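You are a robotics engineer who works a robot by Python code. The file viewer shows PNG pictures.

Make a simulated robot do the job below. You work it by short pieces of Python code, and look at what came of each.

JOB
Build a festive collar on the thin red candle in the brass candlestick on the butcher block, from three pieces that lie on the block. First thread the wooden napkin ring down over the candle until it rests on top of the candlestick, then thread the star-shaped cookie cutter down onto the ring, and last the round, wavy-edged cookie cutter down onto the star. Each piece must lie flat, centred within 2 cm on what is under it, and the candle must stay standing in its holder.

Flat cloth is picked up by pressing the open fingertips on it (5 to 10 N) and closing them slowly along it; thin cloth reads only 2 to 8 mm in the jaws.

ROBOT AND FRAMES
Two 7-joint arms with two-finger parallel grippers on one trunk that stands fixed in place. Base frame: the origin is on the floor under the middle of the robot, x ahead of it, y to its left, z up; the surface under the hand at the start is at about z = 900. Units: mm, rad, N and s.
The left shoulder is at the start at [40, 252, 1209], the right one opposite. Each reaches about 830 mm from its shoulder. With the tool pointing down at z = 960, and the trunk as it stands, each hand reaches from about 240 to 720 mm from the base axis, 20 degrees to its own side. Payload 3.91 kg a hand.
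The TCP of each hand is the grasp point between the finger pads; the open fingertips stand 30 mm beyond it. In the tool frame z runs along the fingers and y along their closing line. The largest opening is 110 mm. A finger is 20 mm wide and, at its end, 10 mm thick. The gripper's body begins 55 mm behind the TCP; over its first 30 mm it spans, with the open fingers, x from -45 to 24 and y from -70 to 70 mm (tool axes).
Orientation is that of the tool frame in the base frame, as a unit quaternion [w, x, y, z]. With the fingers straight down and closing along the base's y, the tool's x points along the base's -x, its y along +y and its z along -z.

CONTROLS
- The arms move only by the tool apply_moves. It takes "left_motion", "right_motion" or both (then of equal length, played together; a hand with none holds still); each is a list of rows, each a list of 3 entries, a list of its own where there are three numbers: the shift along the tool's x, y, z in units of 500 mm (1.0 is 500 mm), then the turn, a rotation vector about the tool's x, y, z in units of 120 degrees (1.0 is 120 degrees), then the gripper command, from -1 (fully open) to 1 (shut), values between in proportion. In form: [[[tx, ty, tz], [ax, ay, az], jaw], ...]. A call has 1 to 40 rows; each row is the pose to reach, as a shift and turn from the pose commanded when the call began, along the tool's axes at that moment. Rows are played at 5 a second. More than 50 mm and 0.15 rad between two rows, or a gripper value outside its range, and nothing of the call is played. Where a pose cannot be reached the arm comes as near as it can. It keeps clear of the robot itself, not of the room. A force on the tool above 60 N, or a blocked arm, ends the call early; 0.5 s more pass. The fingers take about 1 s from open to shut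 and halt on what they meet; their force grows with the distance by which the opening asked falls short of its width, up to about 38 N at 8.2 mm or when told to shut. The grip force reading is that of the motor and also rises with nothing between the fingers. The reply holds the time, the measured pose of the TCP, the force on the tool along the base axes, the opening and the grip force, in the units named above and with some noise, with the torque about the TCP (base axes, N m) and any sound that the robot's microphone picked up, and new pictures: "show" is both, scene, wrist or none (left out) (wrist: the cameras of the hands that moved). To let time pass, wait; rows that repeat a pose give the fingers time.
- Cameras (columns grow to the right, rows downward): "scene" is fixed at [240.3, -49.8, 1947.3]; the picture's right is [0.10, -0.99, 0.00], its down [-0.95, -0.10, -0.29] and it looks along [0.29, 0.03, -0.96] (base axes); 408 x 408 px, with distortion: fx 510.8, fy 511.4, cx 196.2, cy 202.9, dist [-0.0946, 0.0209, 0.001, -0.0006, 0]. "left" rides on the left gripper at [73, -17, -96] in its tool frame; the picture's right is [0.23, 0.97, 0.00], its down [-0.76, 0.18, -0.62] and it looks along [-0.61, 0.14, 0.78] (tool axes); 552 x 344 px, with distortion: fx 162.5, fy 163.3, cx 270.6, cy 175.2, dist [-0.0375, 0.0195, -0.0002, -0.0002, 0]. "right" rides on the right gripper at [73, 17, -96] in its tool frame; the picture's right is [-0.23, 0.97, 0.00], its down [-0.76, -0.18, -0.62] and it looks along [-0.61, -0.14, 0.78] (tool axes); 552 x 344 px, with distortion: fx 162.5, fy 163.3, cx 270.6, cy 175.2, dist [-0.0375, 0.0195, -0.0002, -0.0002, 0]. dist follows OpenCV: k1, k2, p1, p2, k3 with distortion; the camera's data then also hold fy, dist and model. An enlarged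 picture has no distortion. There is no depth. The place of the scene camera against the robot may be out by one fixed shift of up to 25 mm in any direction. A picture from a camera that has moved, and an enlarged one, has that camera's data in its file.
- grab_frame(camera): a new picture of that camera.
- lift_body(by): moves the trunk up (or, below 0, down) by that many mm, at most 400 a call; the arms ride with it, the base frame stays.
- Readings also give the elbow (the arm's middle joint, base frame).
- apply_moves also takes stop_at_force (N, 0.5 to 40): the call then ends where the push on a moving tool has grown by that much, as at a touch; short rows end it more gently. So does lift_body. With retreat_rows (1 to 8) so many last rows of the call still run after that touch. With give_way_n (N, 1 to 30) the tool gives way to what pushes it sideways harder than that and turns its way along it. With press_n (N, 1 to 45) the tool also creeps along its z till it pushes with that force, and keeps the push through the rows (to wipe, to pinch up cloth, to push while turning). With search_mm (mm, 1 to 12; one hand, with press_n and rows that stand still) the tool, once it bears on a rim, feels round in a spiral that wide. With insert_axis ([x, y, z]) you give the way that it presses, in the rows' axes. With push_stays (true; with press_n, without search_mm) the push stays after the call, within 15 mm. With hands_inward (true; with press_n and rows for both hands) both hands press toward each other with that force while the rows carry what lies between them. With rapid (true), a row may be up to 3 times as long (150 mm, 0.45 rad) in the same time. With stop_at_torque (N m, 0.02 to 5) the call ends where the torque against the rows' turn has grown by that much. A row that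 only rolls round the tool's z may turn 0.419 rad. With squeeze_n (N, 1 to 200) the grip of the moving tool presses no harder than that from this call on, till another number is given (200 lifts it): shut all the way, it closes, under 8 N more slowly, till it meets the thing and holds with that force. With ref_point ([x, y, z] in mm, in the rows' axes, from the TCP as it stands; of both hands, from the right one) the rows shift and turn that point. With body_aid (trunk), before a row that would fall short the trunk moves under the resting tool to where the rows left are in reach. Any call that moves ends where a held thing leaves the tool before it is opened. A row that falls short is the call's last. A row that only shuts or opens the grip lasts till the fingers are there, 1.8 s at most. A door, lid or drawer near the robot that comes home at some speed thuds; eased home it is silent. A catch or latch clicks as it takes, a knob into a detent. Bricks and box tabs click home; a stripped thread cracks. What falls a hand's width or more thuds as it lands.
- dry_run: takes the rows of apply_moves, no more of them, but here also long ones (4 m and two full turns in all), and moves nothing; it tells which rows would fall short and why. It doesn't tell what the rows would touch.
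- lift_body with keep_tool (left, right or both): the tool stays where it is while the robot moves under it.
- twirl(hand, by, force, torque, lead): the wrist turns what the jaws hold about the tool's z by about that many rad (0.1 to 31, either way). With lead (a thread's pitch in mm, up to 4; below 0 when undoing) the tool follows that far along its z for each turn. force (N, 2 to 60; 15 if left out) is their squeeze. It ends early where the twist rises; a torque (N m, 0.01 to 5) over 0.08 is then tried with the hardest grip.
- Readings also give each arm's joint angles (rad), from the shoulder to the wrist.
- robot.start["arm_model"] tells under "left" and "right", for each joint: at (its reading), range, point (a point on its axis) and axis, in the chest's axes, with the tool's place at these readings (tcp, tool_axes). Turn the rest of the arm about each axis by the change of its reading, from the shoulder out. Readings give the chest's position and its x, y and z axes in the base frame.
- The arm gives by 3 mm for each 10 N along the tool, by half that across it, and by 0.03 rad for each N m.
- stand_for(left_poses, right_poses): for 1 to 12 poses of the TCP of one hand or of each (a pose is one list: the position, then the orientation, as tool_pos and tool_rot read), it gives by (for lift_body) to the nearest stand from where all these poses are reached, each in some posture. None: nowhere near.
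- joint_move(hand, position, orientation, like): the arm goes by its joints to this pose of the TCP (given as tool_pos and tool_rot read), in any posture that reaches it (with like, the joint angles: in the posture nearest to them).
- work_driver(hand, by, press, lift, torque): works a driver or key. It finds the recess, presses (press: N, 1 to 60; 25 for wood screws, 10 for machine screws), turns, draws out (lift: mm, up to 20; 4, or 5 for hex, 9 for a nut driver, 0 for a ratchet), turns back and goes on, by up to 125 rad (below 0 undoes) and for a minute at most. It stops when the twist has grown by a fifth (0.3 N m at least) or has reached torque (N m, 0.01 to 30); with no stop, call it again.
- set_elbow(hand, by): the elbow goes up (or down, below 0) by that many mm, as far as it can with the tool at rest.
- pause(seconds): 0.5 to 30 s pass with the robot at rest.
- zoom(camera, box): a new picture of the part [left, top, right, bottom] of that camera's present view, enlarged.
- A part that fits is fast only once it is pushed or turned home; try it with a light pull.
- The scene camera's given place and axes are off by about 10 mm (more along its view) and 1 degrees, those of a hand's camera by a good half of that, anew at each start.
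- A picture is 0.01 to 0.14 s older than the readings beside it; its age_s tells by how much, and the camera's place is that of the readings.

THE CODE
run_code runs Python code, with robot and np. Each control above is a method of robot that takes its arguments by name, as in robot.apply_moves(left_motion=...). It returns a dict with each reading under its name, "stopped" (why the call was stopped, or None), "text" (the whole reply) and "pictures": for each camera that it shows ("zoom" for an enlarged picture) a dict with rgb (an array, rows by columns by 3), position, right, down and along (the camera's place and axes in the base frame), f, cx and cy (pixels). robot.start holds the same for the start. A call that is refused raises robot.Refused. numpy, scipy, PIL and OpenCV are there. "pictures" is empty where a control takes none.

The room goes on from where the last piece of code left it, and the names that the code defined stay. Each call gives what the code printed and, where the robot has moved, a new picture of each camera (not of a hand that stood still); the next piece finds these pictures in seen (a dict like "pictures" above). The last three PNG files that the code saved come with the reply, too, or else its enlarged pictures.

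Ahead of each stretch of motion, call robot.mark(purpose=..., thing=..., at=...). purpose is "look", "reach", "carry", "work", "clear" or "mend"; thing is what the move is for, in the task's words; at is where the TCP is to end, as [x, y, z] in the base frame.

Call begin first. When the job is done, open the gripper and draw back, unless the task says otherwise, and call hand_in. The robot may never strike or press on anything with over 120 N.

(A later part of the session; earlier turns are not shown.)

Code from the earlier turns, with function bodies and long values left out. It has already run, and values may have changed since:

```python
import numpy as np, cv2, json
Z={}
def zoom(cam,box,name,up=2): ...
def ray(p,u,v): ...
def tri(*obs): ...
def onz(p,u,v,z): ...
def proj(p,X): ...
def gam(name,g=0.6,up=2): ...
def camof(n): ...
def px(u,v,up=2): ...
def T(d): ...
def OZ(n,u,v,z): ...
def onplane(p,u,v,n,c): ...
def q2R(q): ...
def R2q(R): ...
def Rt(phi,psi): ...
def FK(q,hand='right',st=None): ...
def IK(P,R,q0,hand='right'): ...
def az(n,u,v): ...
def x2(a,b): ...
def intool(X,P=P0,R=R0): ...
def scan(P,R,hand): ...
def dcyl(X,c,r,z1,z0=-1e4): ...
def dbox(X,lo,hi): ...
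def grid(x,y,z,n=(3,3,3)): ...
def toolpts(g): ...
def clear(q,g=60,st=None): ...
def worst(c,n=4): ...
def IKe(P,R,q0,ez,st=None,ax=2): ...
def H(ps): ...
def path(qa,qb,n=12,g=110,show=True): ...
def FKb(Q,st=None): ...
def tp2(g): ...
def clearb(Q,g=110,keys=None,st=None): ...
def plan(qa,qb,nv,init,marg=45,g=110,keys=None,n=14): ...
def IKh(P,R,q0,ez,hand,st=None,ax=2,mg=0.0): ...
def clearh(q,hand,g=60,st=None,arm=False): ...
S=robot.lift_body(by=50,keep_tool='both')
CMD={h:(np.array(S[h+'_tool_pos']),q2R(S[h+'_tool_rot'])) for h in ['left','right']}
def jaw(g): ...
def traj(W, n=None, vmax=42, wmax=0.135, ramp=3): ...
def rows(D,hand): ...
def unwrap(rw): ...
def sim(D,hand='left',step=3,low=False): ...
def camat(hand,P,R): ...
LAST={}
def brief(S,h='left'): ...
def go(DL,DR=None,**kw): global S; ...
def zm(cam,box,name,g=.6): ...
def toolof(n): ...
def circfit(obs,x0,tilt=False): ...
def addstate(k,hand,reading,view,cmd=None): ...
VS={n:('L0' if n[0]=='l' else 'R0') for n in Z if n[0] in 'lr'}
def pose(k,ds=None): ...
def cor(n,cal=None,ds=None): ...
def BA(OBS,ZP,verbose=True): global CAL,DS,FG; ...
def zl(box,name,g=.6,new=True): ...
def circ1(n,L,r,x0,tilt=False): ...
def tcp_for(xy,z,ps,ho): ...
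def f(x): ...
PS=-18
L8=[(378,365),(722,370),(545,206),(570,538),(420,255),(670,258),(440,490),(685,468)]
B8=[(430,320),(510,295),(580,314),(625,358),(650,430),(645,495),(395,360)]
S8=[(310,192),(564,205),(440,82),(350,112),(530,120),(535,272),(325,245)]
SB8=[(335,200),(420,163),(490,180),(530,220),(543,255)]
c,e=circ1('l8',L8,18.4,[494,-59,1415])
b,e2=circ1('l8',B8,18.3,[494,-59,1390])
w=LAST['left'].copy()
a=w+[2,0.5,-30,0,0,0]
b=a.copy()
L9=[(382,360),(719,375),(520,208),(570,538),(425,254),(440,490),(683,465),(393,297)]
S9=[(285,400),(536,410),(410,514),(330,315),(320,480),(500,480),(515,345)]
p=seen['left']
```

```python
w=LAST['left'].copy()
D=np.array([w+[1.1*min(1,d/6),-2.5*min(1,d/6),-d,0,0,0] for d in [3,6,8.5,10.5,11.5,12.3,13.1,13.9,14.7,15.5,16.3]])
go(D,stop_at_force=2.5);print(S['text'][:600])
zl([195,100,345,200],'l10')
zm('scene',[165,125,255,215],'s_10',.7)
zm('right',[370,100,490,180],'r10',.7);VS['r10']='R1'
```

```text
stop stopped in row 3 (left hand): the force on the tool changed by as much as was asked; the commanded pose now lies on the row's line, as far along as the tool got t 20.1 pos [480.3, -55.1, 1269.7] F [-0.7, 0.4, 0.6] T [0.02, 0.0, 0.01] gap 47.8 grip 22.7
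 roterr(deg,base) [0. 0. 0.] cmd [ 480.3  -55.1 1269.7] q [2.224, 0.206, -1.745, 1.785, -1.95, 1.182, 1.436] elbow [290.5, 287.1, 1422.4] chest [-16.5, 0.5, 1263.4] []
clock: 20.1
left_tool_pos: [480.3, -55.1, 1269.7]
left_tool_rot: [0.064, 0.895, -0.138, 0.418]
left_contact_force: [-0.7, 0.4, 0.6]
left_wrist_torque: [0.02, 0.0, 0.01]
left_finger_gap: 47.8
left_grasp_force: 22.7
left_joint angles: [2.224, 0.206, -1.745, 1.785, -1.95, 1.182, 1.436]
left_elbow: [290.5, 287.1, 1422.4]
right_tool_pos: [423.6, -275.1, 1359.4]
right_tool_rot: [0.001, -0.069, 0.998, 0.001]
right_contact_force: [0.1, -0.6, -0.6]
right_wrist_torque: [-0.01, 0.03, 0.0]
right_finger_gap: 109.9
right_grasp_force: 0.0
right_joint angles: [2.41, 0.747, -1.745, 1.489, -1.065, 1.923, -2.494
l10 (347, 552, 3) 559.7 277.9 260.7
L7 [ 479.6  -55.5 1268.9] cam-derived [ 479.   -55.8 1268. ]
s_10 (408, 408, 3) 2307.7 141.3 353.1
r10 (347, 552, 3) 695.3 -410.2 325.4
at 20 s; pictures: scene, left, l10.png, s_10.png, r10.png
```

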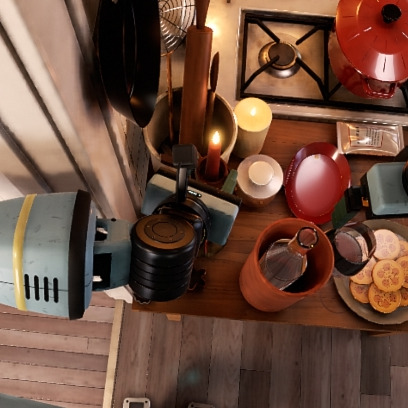

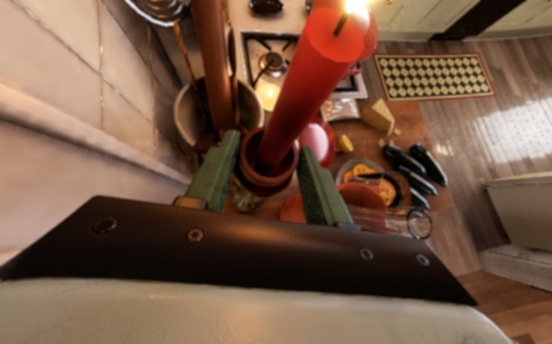

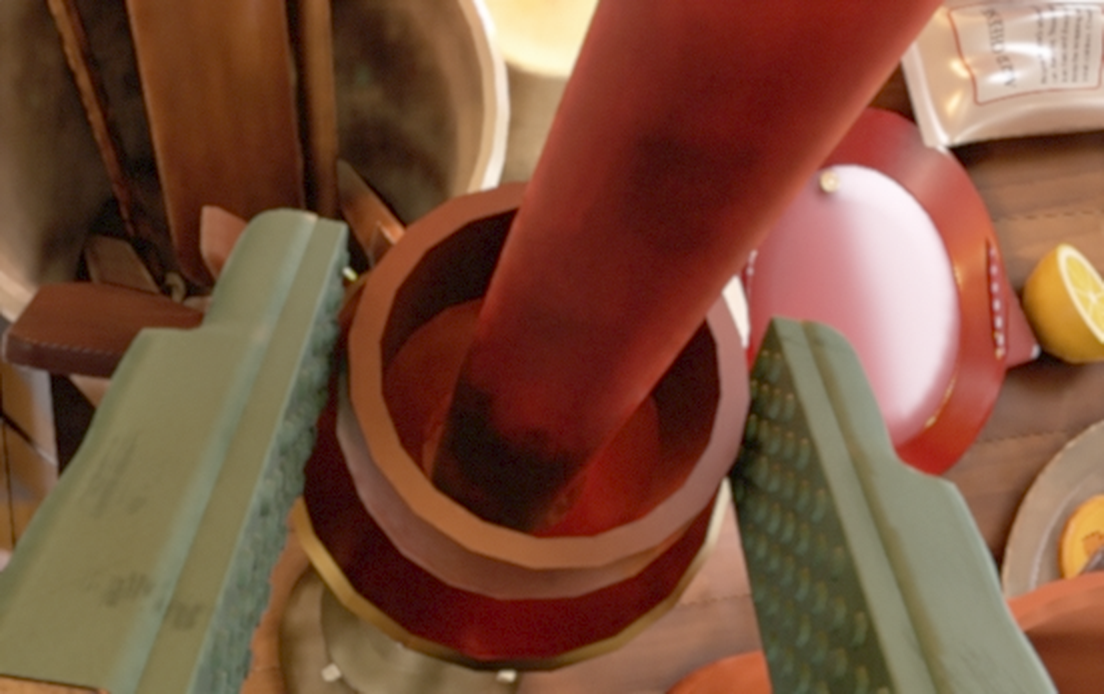

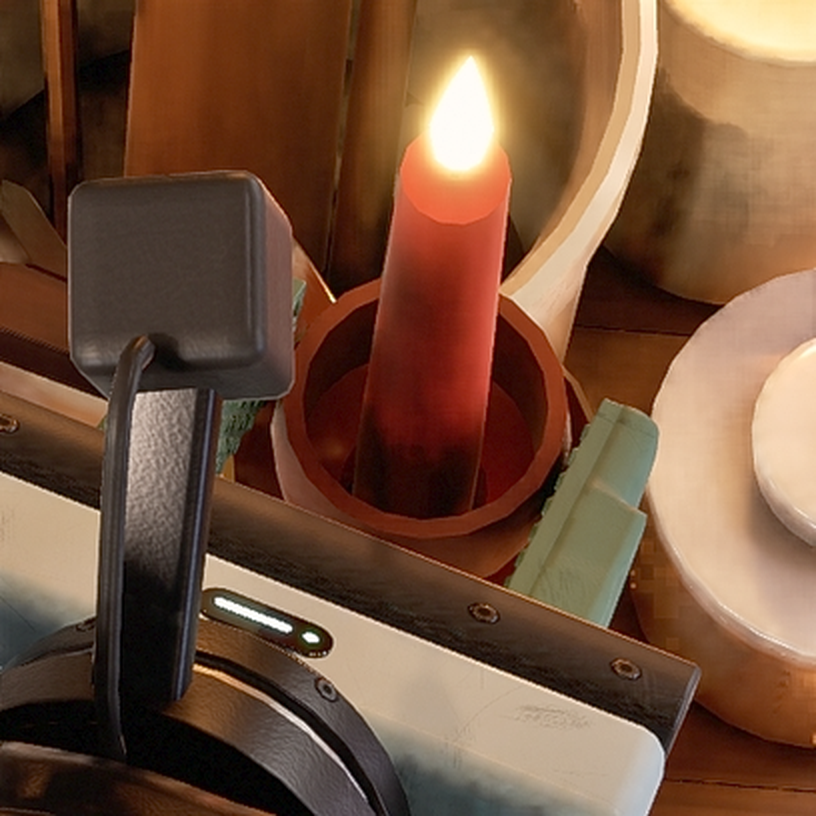

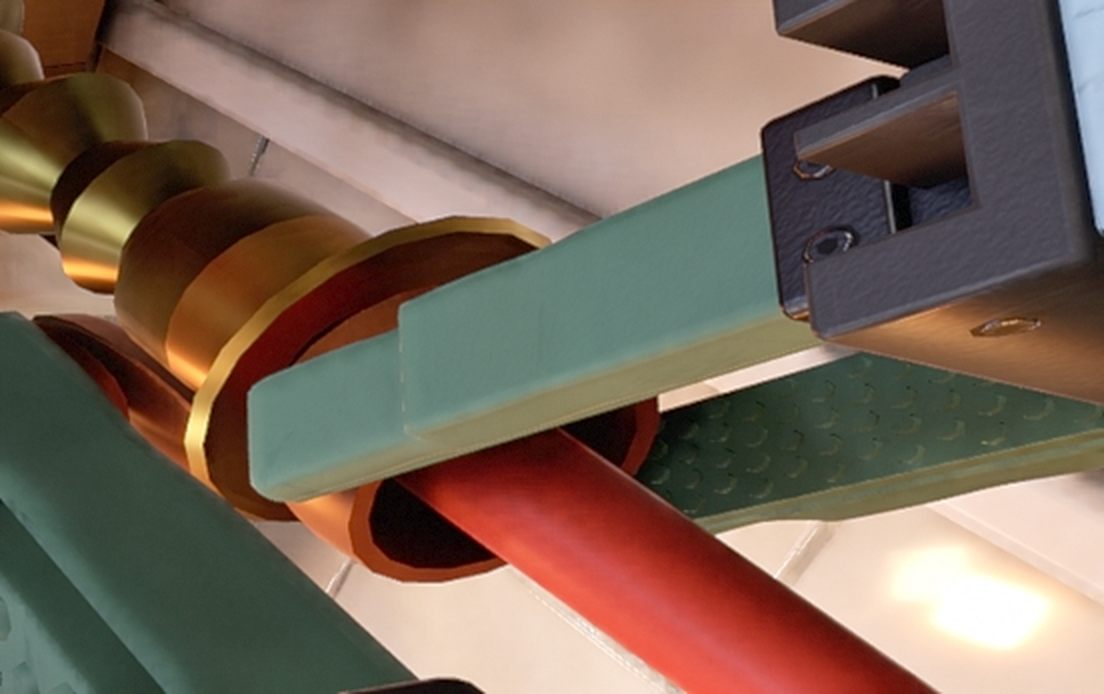

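```python
CMD['left']=(CMD['left'][0],Rt(50,PS))
print('left cam ring top',circ1('l10',L9,18.3,[494,-59,1265]))
print('dish',circ1('l10',[(293,520),(315,567),(355,617),(420,657),(500,672),(580,660),(660,615),(712,555),(731,490)],31,[494,-59,1228]))
print('scene ring',circfit({'s_10':[(299,410),(549,418),(425,519),(345,322),(335,485),(512,487),(530,355)],'r10':[(368,520),(383,555),(437,567),(637,425),(622,466)]},[494,-59,1265,18]))
```

```text
left cam ring top (array([ 495.234,  -59.949, 1261.313]), np.float64(0.6990761880238345))
dish (array([ 495.334,  -59.994, 1229.963]), np.float64(0.3815351516567418))
scene ring (array([ 494.34,  -59.45, 1260.3 ,   18.95]), np.float64(0.77))
at 20 s; pictures: none, as the robot has not moved
```

```python
w=LAST['left'].copy()
D=np.array([w+[0,0,-d,0,0,0] for d in [1.5,3.3,5,6,6.8,7.6,8.4,9.2,10,10.8]])
go(D,stop_at_force=4);CMD['left']=(CMD['left'][0],Rt(50,PS))
zl([195,100,345,200],'l11')
zm('scene',[165,125,255,215],'s_11',.7)
zm('right',[370,100,490,180],'r11',.7);VS['r11']='R1'
```

```text
stop stopped in row 3 (left hand): the force on the tool changed by as much as was asked; the commanded pose now lies on the row's line, as far along as the tool got t 21.3 pos [481.1, -55.6, 1268.5] F [-0.1, -0.1, 0.1] T [0.0, -0.05, 0.02] gap 47.8 grip 22.3
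 roterr(deg,base) [0. 0. 0.] cmd [ 481.1  -55.6 1268.5] q [2.224, 0.204, -1.744, 1.784, -1.951, 1.182, 1.438] elbow [292.3, 291.0, 1424.3] chest [-16.4, 0.5, 1263.3] []
l11 (347, 552, 3) 559.7 277.9 260.7
L8 [ 480.5  -56.3 1269.6] cam-derived [ 480.   -57.  1270.7]
s_11 (408, 408, 3) 2307.7 141.3 353.1
r11 (347, 552, 3) 695.3 -410.2 325.4
at 21 s; pictures: scene, l11.png, s_11.png, r11.png
```

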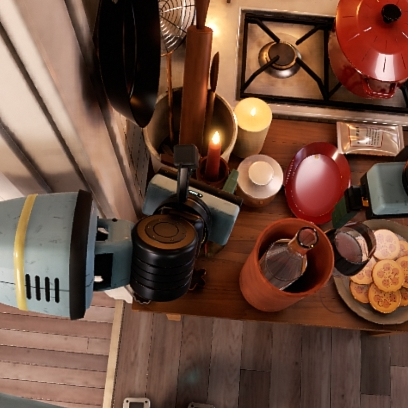

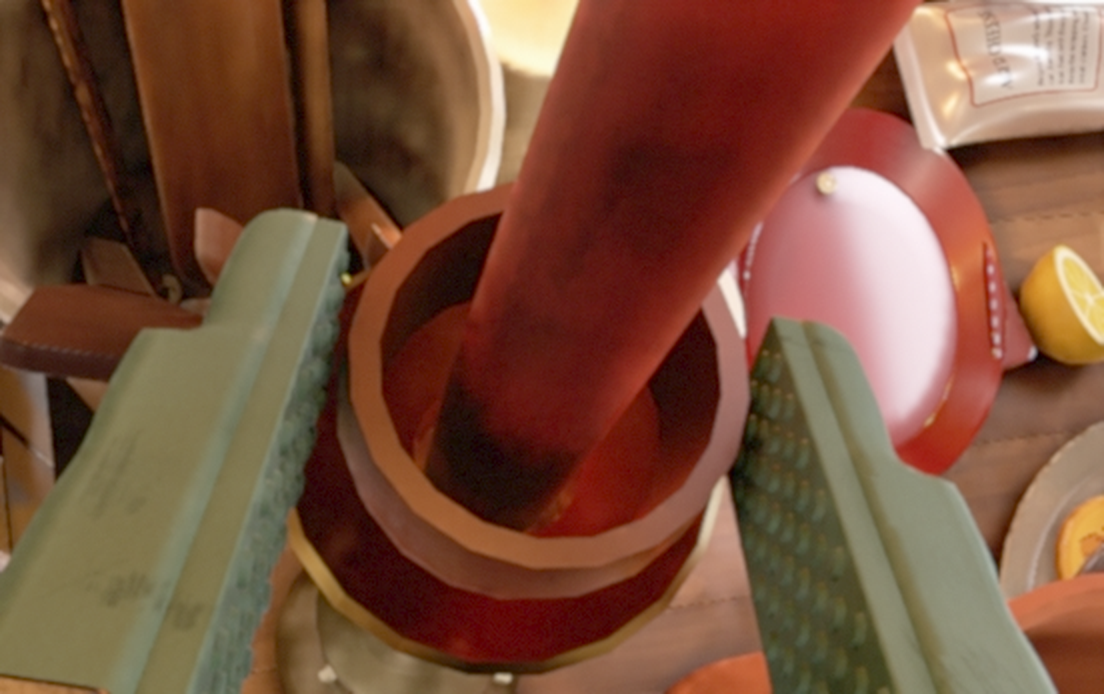

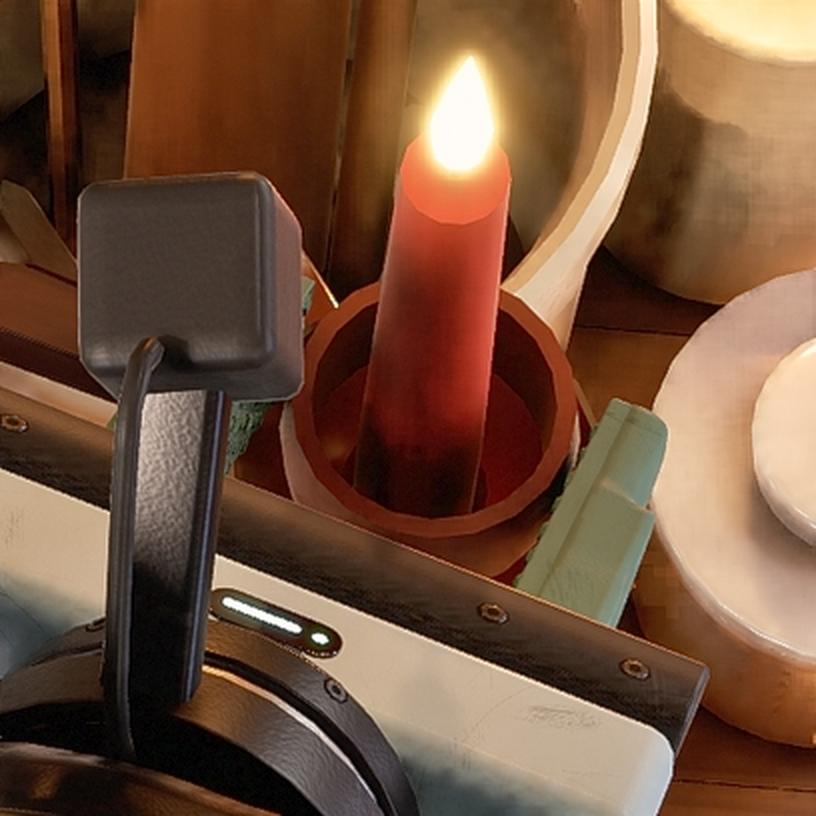

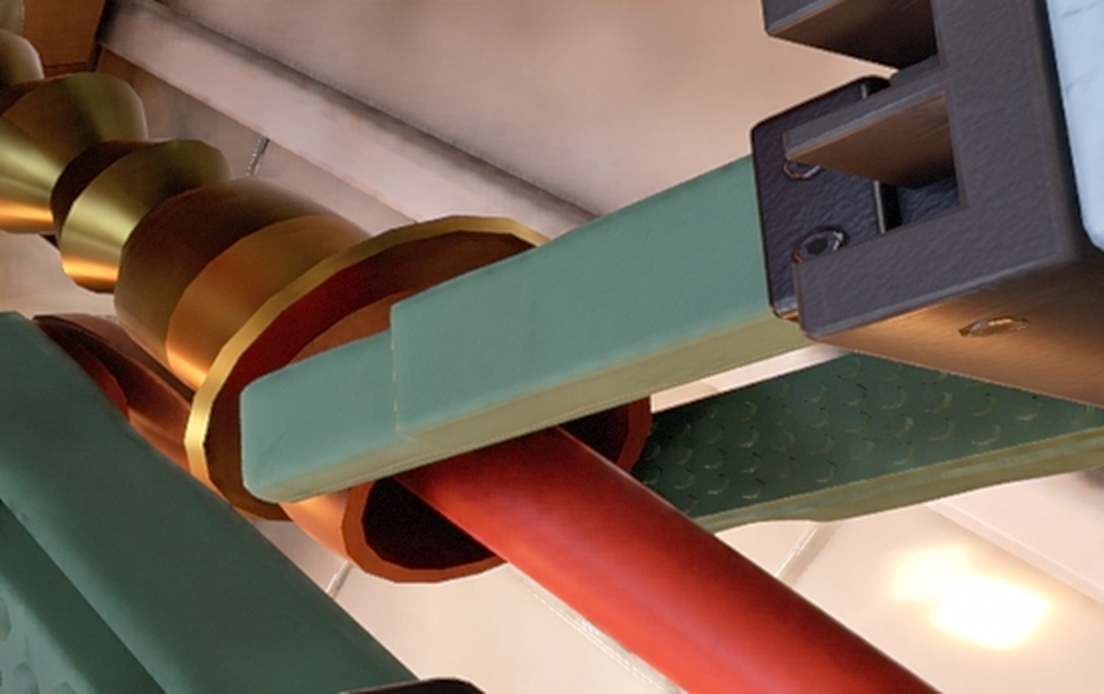

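```python
c,e=circfit({'s_11':[(307,410),(557,420),(432,519),(352,322),(343,485),(520,487),(538,355)],'r11':[(361,520),(376,555),(430,568),(630,425),(615,466)]},[494,-59,1265,18]);print(c,e)
def zat(n,uv,cxy,r):
    o,d=ray(cor(n),*px(*uv));a=d[:2]@d[:2];b=2*d[:2]@(o[:2]-cxy);cc=(o[:2]-cxy)@(o[:2]-cxy)-r*r;D=b*b-4*a*cc
    return None if D<0 else [round(o[2]+d[2]*(-b+s*np.sqrt(D))/(2*a),1) for s in(-1,1)]
for uv in [(300,358),(340,325),(390,298)]: print('outer bottom',zat('r11',uv,c[:2],21.5))
for uv in [(345,380),(365,368),(500,378),(520,398)]: print('inner bottom',zat('s_11',uv,c[:2],18.3))
for uv in [(235,365),(300,298),(360,262)]: print('rim top',zat('r11',uv,np.array([494.8,-59.4]),29))
zm('right',[385,112,435,150],'r12',.5);VS['r12']='R1'
zm('scene',[185,150,240,205],'s_12',.45)
zm('right',[330,0,552,344],'r13',.7);VS['r13']='R1'
```

```text
[ 494.38  -60.64 1260.41   18.94] 0.65
outer bottom [np.float64(1235.3), np.float64(1194.0)]
outer bottom [np.float64(1235.2), np.float64(1194.7)]
outer bottom [np.float64(1235.0), np.float64(1201.7)]
inner bottom [np.float64(1298.4), np.float64(1236.7)]
inner bottom [np.float64(1309.9), np.float64(1235.7)]
inner bottom [np.float64(1315.1), np.float64(1236.9)]
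inner bottom [np.float64(1302.3), np.float64(1237.3)]
rim top [np.float64(1231.3), np.float64(1177.1)]
rim top [np.float64(1230.9), np.float64(1172.8)]
rim top [np.float64(1231.0), np.float64(1180.7)]
r12 (347, 552, 3) 1461.7 -999.3 575.4
s_12 (408, 408, 3) 3779.8 83.0 392.2
r13 (347, 552, 3) 161.9 244.8 176.3
at 21 s; pictures: r12.png, s_12.png, r13.png
```

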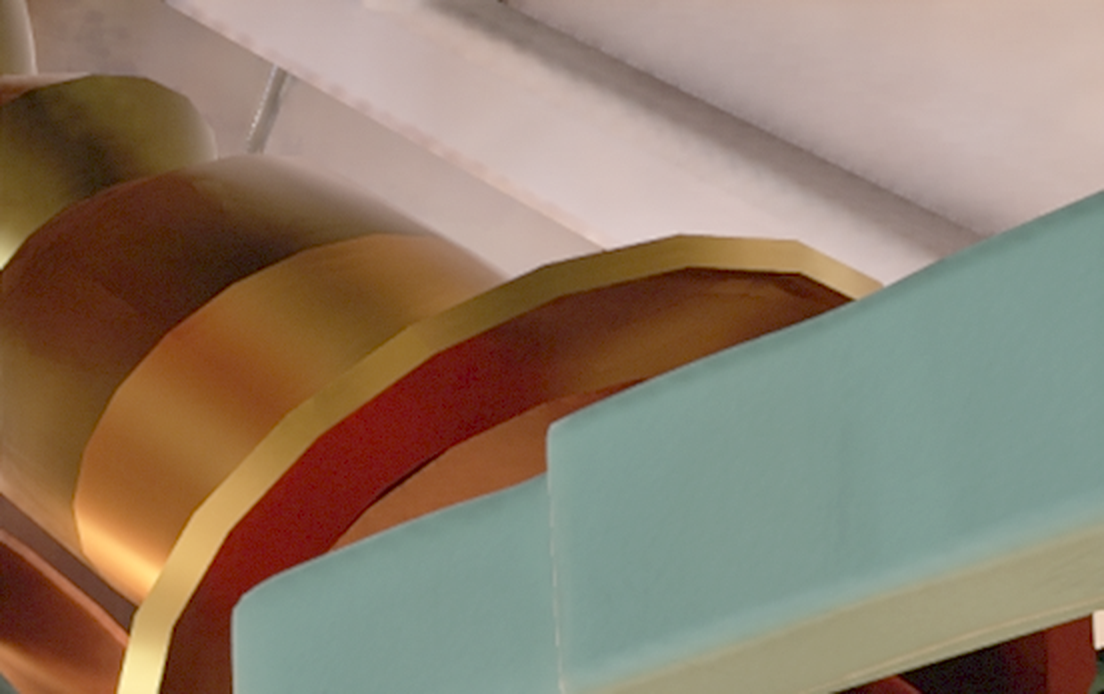

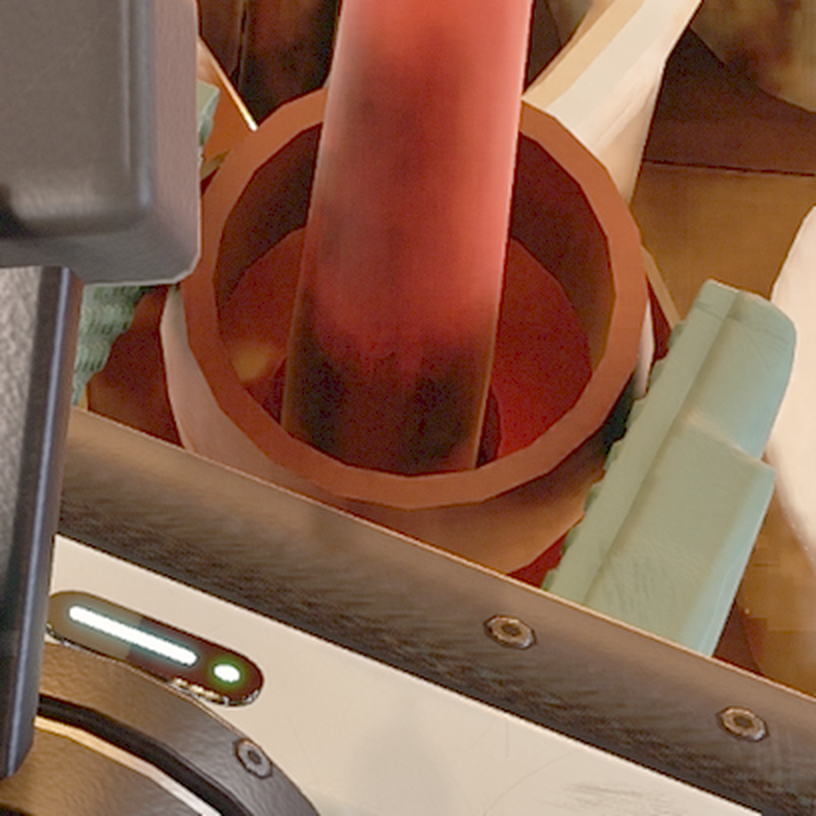

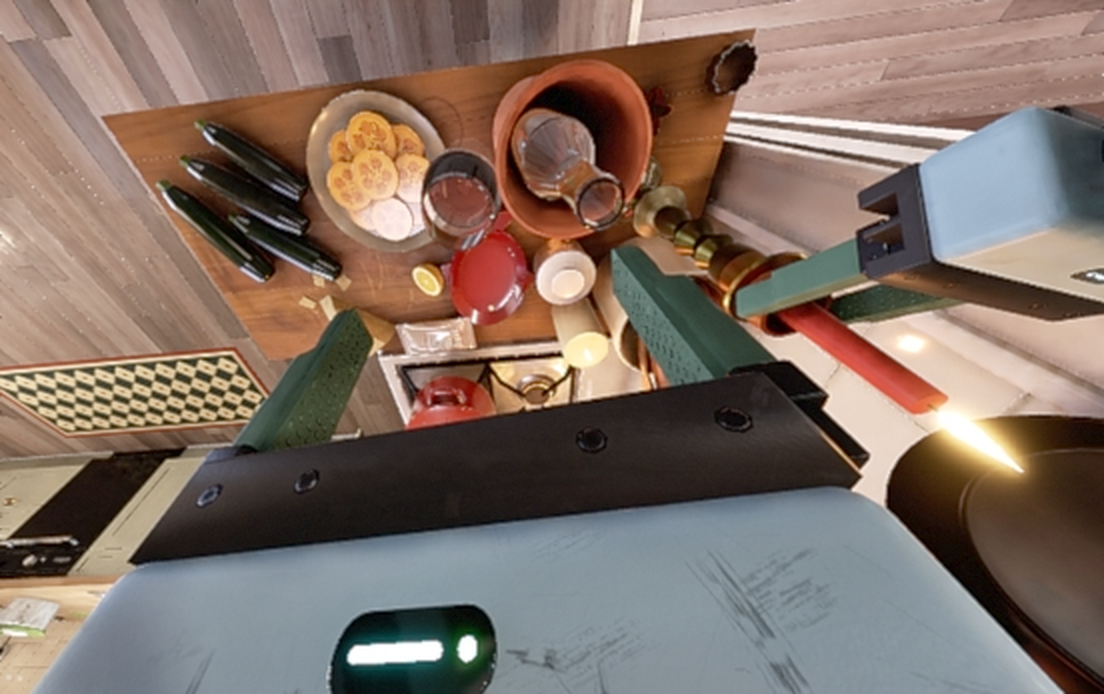

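```python
w=LAST['left'].copy()
D=np.array([w+[0,.8,-1,0,0,0]]+[w+[0,1,-2.5,0,0,0]]*4)
go(D);print(S['text'])
zm('right',[385,112,435,150],'r14',.5);VS['r14']='R1'
zm('scene',[185,150,240,205],'s_14',.45)
```

```text
stop None t 22.3 pos [481.4, -55.3, 1268.2] F [-1.3, -1.3, 6.3] T [-0.19, -0.11, -0.02] gap 47.8 grip 22.1
 roterr(deg,base) [-0.38 -0.63  0.35] cmd [ 481.1  -54.6 1266. ] q [2.218, 0.209, -1.744, 1.789, -1.962, 1.176, 1.445] elbow [289.0, 291.2, 1422.4] chest [-18.3, -0.3, 1261.8] []
clock: 22.3
left_tool_pos: [481.4, -55.3, 1268.2]
left_tool_rot: [0.067, 0.893, -0.138, 0.423]
left_contact_force: [-1.3, -1.3, 6.3]
left_mean force: [-1.05, -0.85, 5.76]
left_wrist_torque: [-0.19, -0.11, -0.02]
left_finger_gap: 47.8
left_grasp_force: 22.1
left_joint angles: [2.218, 0.209, -1.744, 1.789, -1.962, 1.176, 1.445]
left_elbow: [289.0, 291.2, 1422.4]
right_tool_pos: [423.3, -275.4, 1359.3]
right_tool_rot: [0.001, -0.069, 0.998, 0.001]
right_contact_force: [0.6, -0.8, 0.9]
right_mean force: [-0.13, -0.13, -0.26]
right_wrist_torque: [0.03, -0.02, 0.01]
right_finger_gap: 109.9
right_grasp_force: 0.0
right_joint angles: [2.409, 0.747, -1.747, 1.487, -1.065, 1.923, -2.494]
right_elbow: [207.0, -455.8, 1431.3]
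left joints allow a turn about the tool's z of: [4.538, -2.269]
trunk travel left (down, up): [-514.0, 0.0]
chest position: [-18.3, -0.3, 1261.8]
chest axes: [[0.9927, 0.0, -0.1208], [0.0, 1.0, 0.0001], [0.1208, -0.0001, 0.9927]]
r14 (347, 552, 3) 1461.7 -999.3 575.4
s_14 (408, 408, 3) 3779.8 83.0 392.2
at 22 s; pictures: scene, r14.png, s_14.png
```

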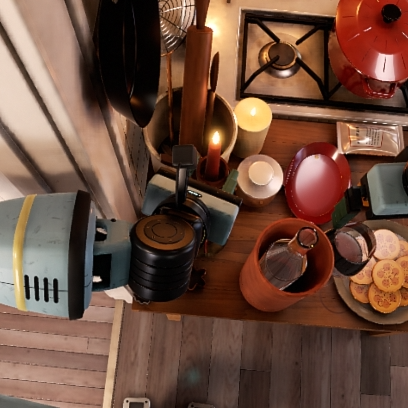

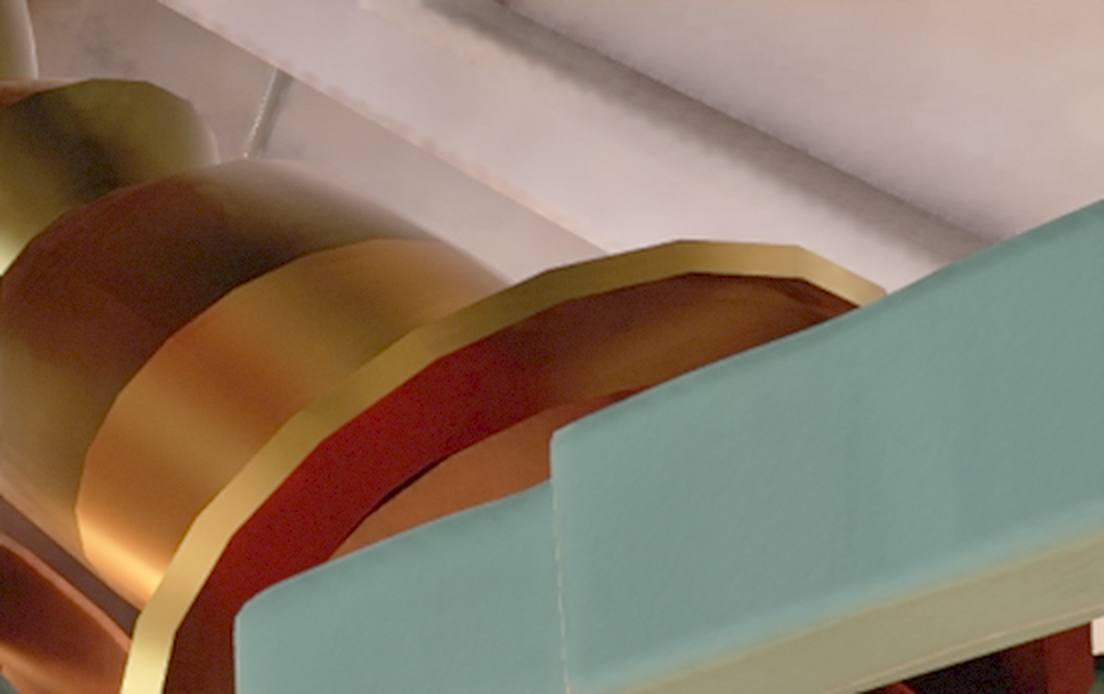

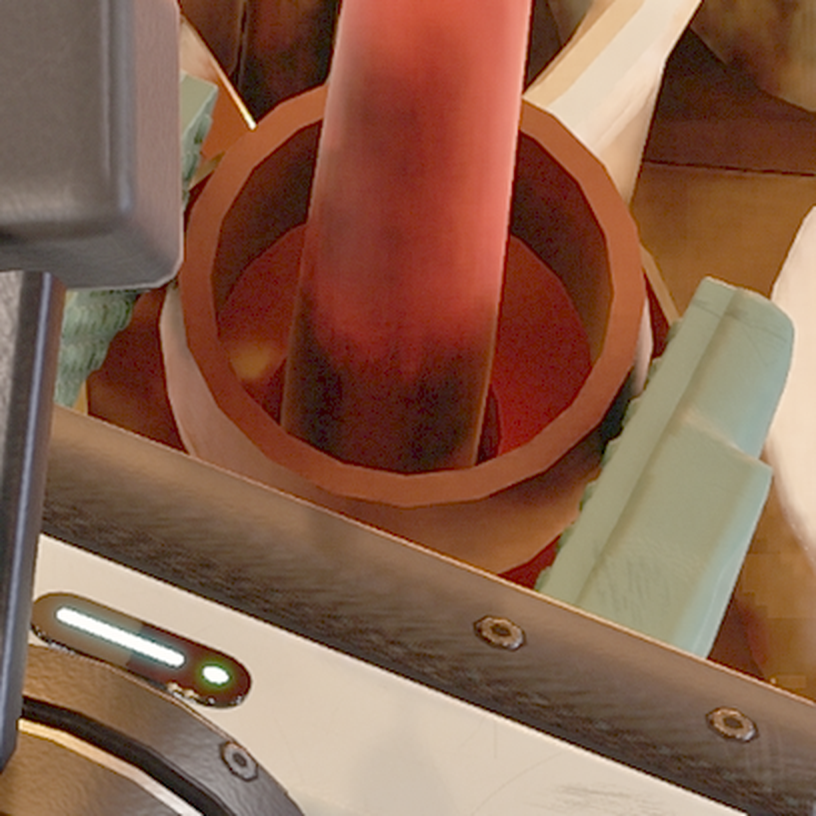

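```python
robot.mark(purpose='clear',thing='wooden napkin ring',at=[420,-35,1285])
w=LAST['left'].copy();w[5]=64;w[2]+=1.5
go(np.array([w,w,w]))
zl([195,100,345,200],'l15')
zm('right',[370,100,490,180],'r15',.6);VS['r15']='R1'
zm('scene',[185,150,240,205],'s_15',.45)
```

```text
stop None t 23.3 pos [480.5, -55.3, 1267.9] F [-0.2, -0.6, 0.1] T [-0.01, 0.04, 0.01] gap 64.5 grip 0.0
 roterr(deg,base) [ 0.13 -0.35  0.18] cmd [ 481.1  -54.6 1267.5] q [2.22, 0.206, -1.745, 1.787, -1.96, 1.18, 1.44] elbow [290.9, 290.7, 1424.8] chest [-17.0, 0.4, 1262.0] []
l15 (347, 552, 3) 559.7 277.9 260.7
L9 [ 479.7  -55.4 1267.3] cam-derived [ 478.8  -55.4 1266.7]
r15 (347, 552, 3) 695.3 -410.2 325.4
s_15 (408, 408, 3) 3779.8 83.0 392.2
at 23 s; pictures: scene, left, l15.png, r15.png, s_15.png
```

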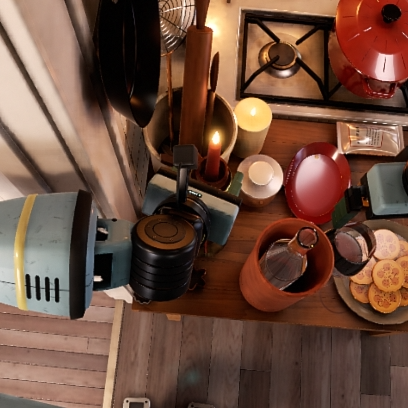

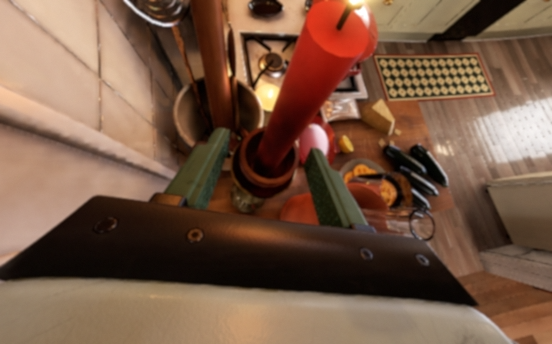

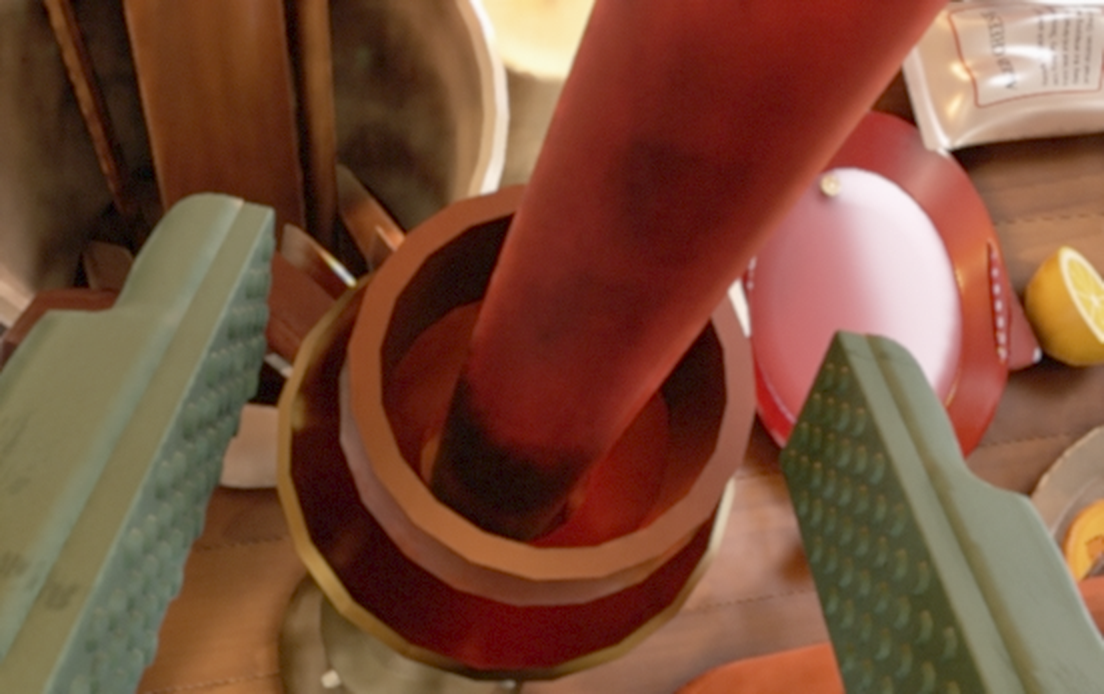

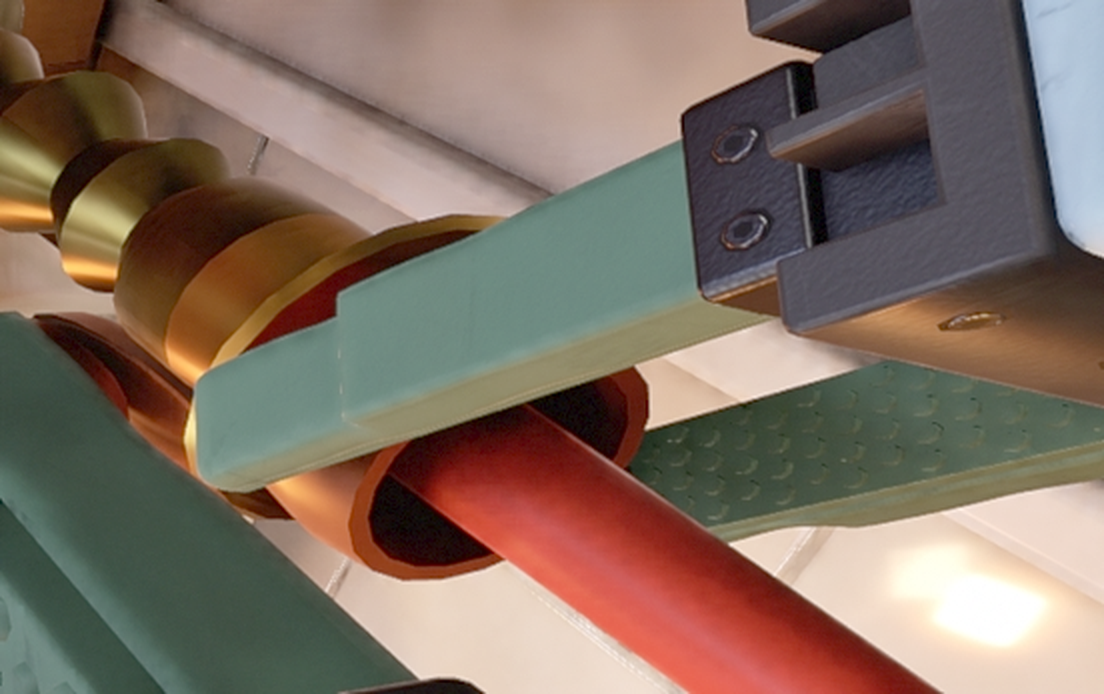

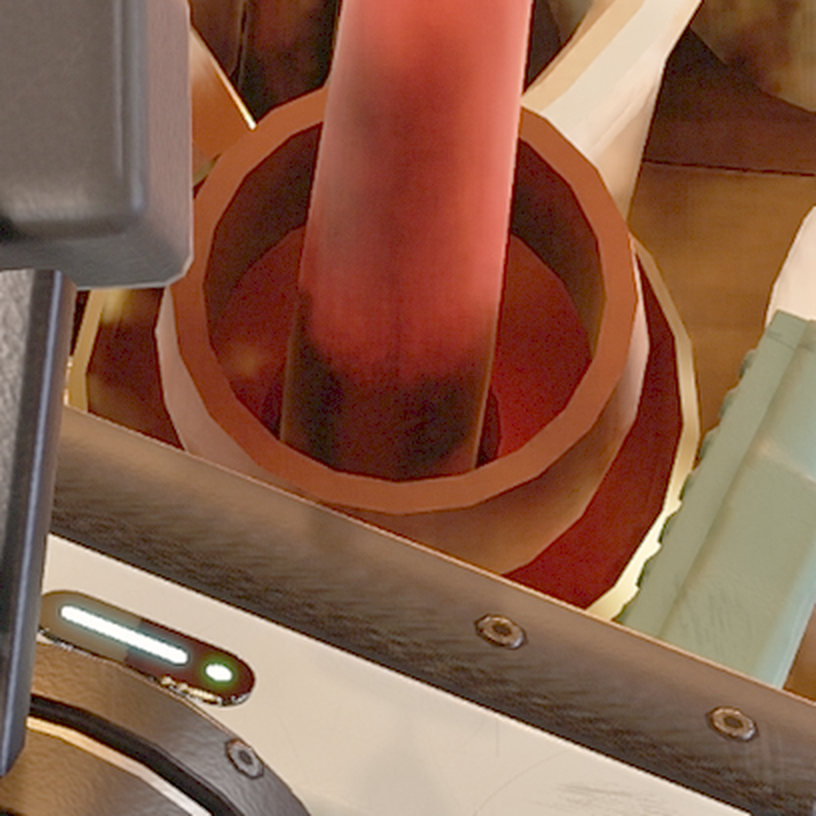

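```python
RT={'l15':[(381,370),(724,385),(500,215),(575,548),(425,262),(440,500),(686,475),(392,305)],'s_15':[(205,290),(607,300),(400,482),(270,155),(260,425),(560,415),(570,185)],'r15':[(368,515),(383,552),(437,563),(631,420),(615,460)]}
print(circfit(RT,[494,-59,1260,18],tilt=True),circ1('l15',RT['l15'],18.3,[494,-59,1260]),circ1('l15',[(430,327),(480,301),(395,368),(667,440),(650,515),(660,395)],18.3,[494,-59,1240]))
STAR=np.array([398.2,-49.3]);PS=-13.6
GS=tcp_for(STAR,929.5,PS,[23,0]);pre=GS-12*H(PS)+[0,0,42]
w=LAST['left'].copy()
DL=traj([w,[*(w[:3]-45*H(-18)+[0,0,3]),50,-18,64],[395,-33,1230,50,-17,64],[368,-37,1100,50,-15,64],[*pre,50,PS,64]],vmax=36,ramp=3);print(len(DL));sim(DL,step=1)
print(robot.dry_run(left_motion=rows(DL,'left'))['text'])
```

```text
(array([ 494.29,  -60.06, 1259.91,   18.68,   -0.01,    0.01]), np.float64(1.01)) (array([ 493.911,  -59.598, 1261.566]), np.float64(0.7462733879209118)) (array([ 493.267,  -59.891, 1239.162]), np.float64(0.19123836972660158))
13
0 [ 471.  -51. 1269.   50.  -18.   64.] [ 2.23  0.23 -1.74  1.83 -1.95  1.19  1.45] 0.0 [ 290.  298. 1425.] [('stick', 12), ('pan', 24), ('chest', 47)]
1 [ 449.  -44. 1270.   50.  -18.   64.] [ 2.25  0.25 -1.73  1.91 -1.94  1.22  1.5 ] 0.0 [ 285.  307. 1431.] [('stick', 17), ('pan', 43), ('chest', 51)]
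2 [ 419.  -37. 1262.   50.  -18.   64.] [ 2.27  0.27 -1.72  2.03 -1.96  1.26  1.6 ] 0.0 [ 281.  312. 1435.] [('stick', 32), ('chest', 53), ('frame', 57)]
3 [ 398.  -33. 1236.   50.  -17.   64.] [ 2.25  0.26 -1.74  2.12 -2.01  1.3   1.71] 0.0 [ 285.  309. 1430.] [('stick', 42), ('chest', 52), ('head', 68)]
4 [ 386.  -33. 1205.   50.  -17.   64.] [ 2.21  0.23 -1.78  2.17 -2.09  1.33  1.81] 0.0 [ 293.  299. 1418.] [('chest', 48), ('stick', 52), ('cooler', 56)]
5 [ 377.  -34. 1172.   50.  -16.   64.] [ 2.16  0.19 -1.83  2.21 -2.17  1.36  1.9 ] 0.0 [ 303.  287. 1403.] [('chest', 44), ('cooler', 50), ('stick', 59)]
6 [ 372.  -36. 1139.   50.  -16.   64.] [ 2.1   0.15 -1.88  2.22 -2.26  1.39  1.98] 0.0 [ 312.  275. 1384.] [('chest', 40), ('cooler', 50), ('frame', 58)]
7 [ 368.  -37. 1106.   50.  -15.   64.] [ 2.04  0.11 -1.94  2.22 -2.34  1.41  2.04] 0.0 [ 320.  263. 1363.] [('chest', 37), ('frame', 47), ('cooler', 49)]
8 [ 367.  -38. 1072.   50.  -15.   64.] [ 1.97  0.08 -2.01  2.2  -2.43  1.42  2.09] 0.0 [ 327.  252. 1340.] [('chest', 34), ('frame', 39), ('cooler', 48)]
9 [ 365.  -39. 1039.   50.  -14.   64.] [ 1.91  0.05 -2.07  2.17 -2.51  1.43  2.14] 0.0 [ 332.  241. 1316.] [('chest', 32), ('frame', 34), ('cooler', 47)]
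10 [ 364.  -40. 1005.   50.  -14.   64.] [ 1.84  0.01 -2.13  2.13 -2.58  1.44  2.18] 0.0 [ 335.  232. 1291.] [('chest', 30), ('frame', 31), ('cooler', 46)]
11 [364. -41. 983.  50. -14.  64.] [ 1.79 -0.01 -2.17  2.09 -2.63  1.44  2.2 ] 0.0 [ 336.  226. 1274.] [('chest', 28), ('frame', 30), ('star', 35)]
12 [364. -41. 972.  50. -14.  64.] [ 1.76 -0.01 -2.19  2.07 -2.65  1.43  2.21] 0.0 [ 336.  223. 1266.] [('star', 24), ('chest', 27), ('frame', 30)]
every row is in reach
at 23 s; pictures: scene
```

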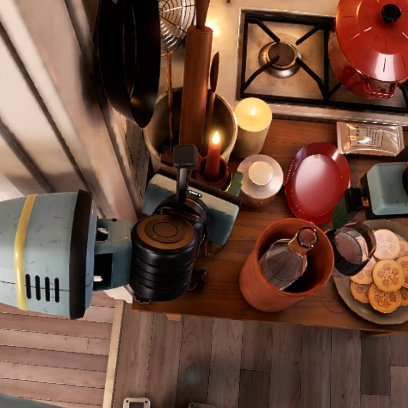

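```python
go(DL[:3])
robot.mark(purpose='reach',thing='star-shaped cookie cutter',at=[float(v) for v in GS])
go(DL[3:])
zl([195,100,345,200],'l16')
zm('right',[370,100,490,180],'r16',.6);VS['r16']='R1'
zm('scene',[175,120,255,200],'s_16',.6)
```

```text
stop None t 24.3 pos [417.8, -36.6, 1260.9] F [-0.4, -0.3, -0.1] T [-0.02, -0.02, 0.02] gap 64.5 grip 0.1
 roterr(deg,base) [ 0.09 -0.6  -0.05] cmd [ 418.9  -36.6 1261.8] q [2.278, 0.267, -1.726, 2.035, -1.969, 1.264, 1.611] elbow [282.1, 311.0, 1435.2] chest [-16.0, -0.3, 1261.3] []
stop None t 26.7 pos [364.1, -44.7, 972.2] F [0.5, 0.7, 0.2] T [-0.02, 0.02, 0.0] gap 64.5 grip 0.0
 roterr(deg,base) [ 0.11 -0.3  -0.02] cmd [364.2 -41.1 971.5] q [1.77, -0.03, -2.192, 2.065, -2.641, 1.431, 2.22] elbow [334.5, 219.7, 1266.5] chest [-17.2, 0.5, 1263.6] []
l16 (347, 552, 3) 559.7 277.9 260.7
L10 [363.9 -44.9 972.1] cam-derived [363.7 -45.1 972. ]
r16 (347, 552, 3) 695.3 -410.2 325.4
s_16 (408, 408, 3) 2595.8 108.0 422.6
at 27 s; pictures: scene, left, l16.png, r16.png, s_16.png
```

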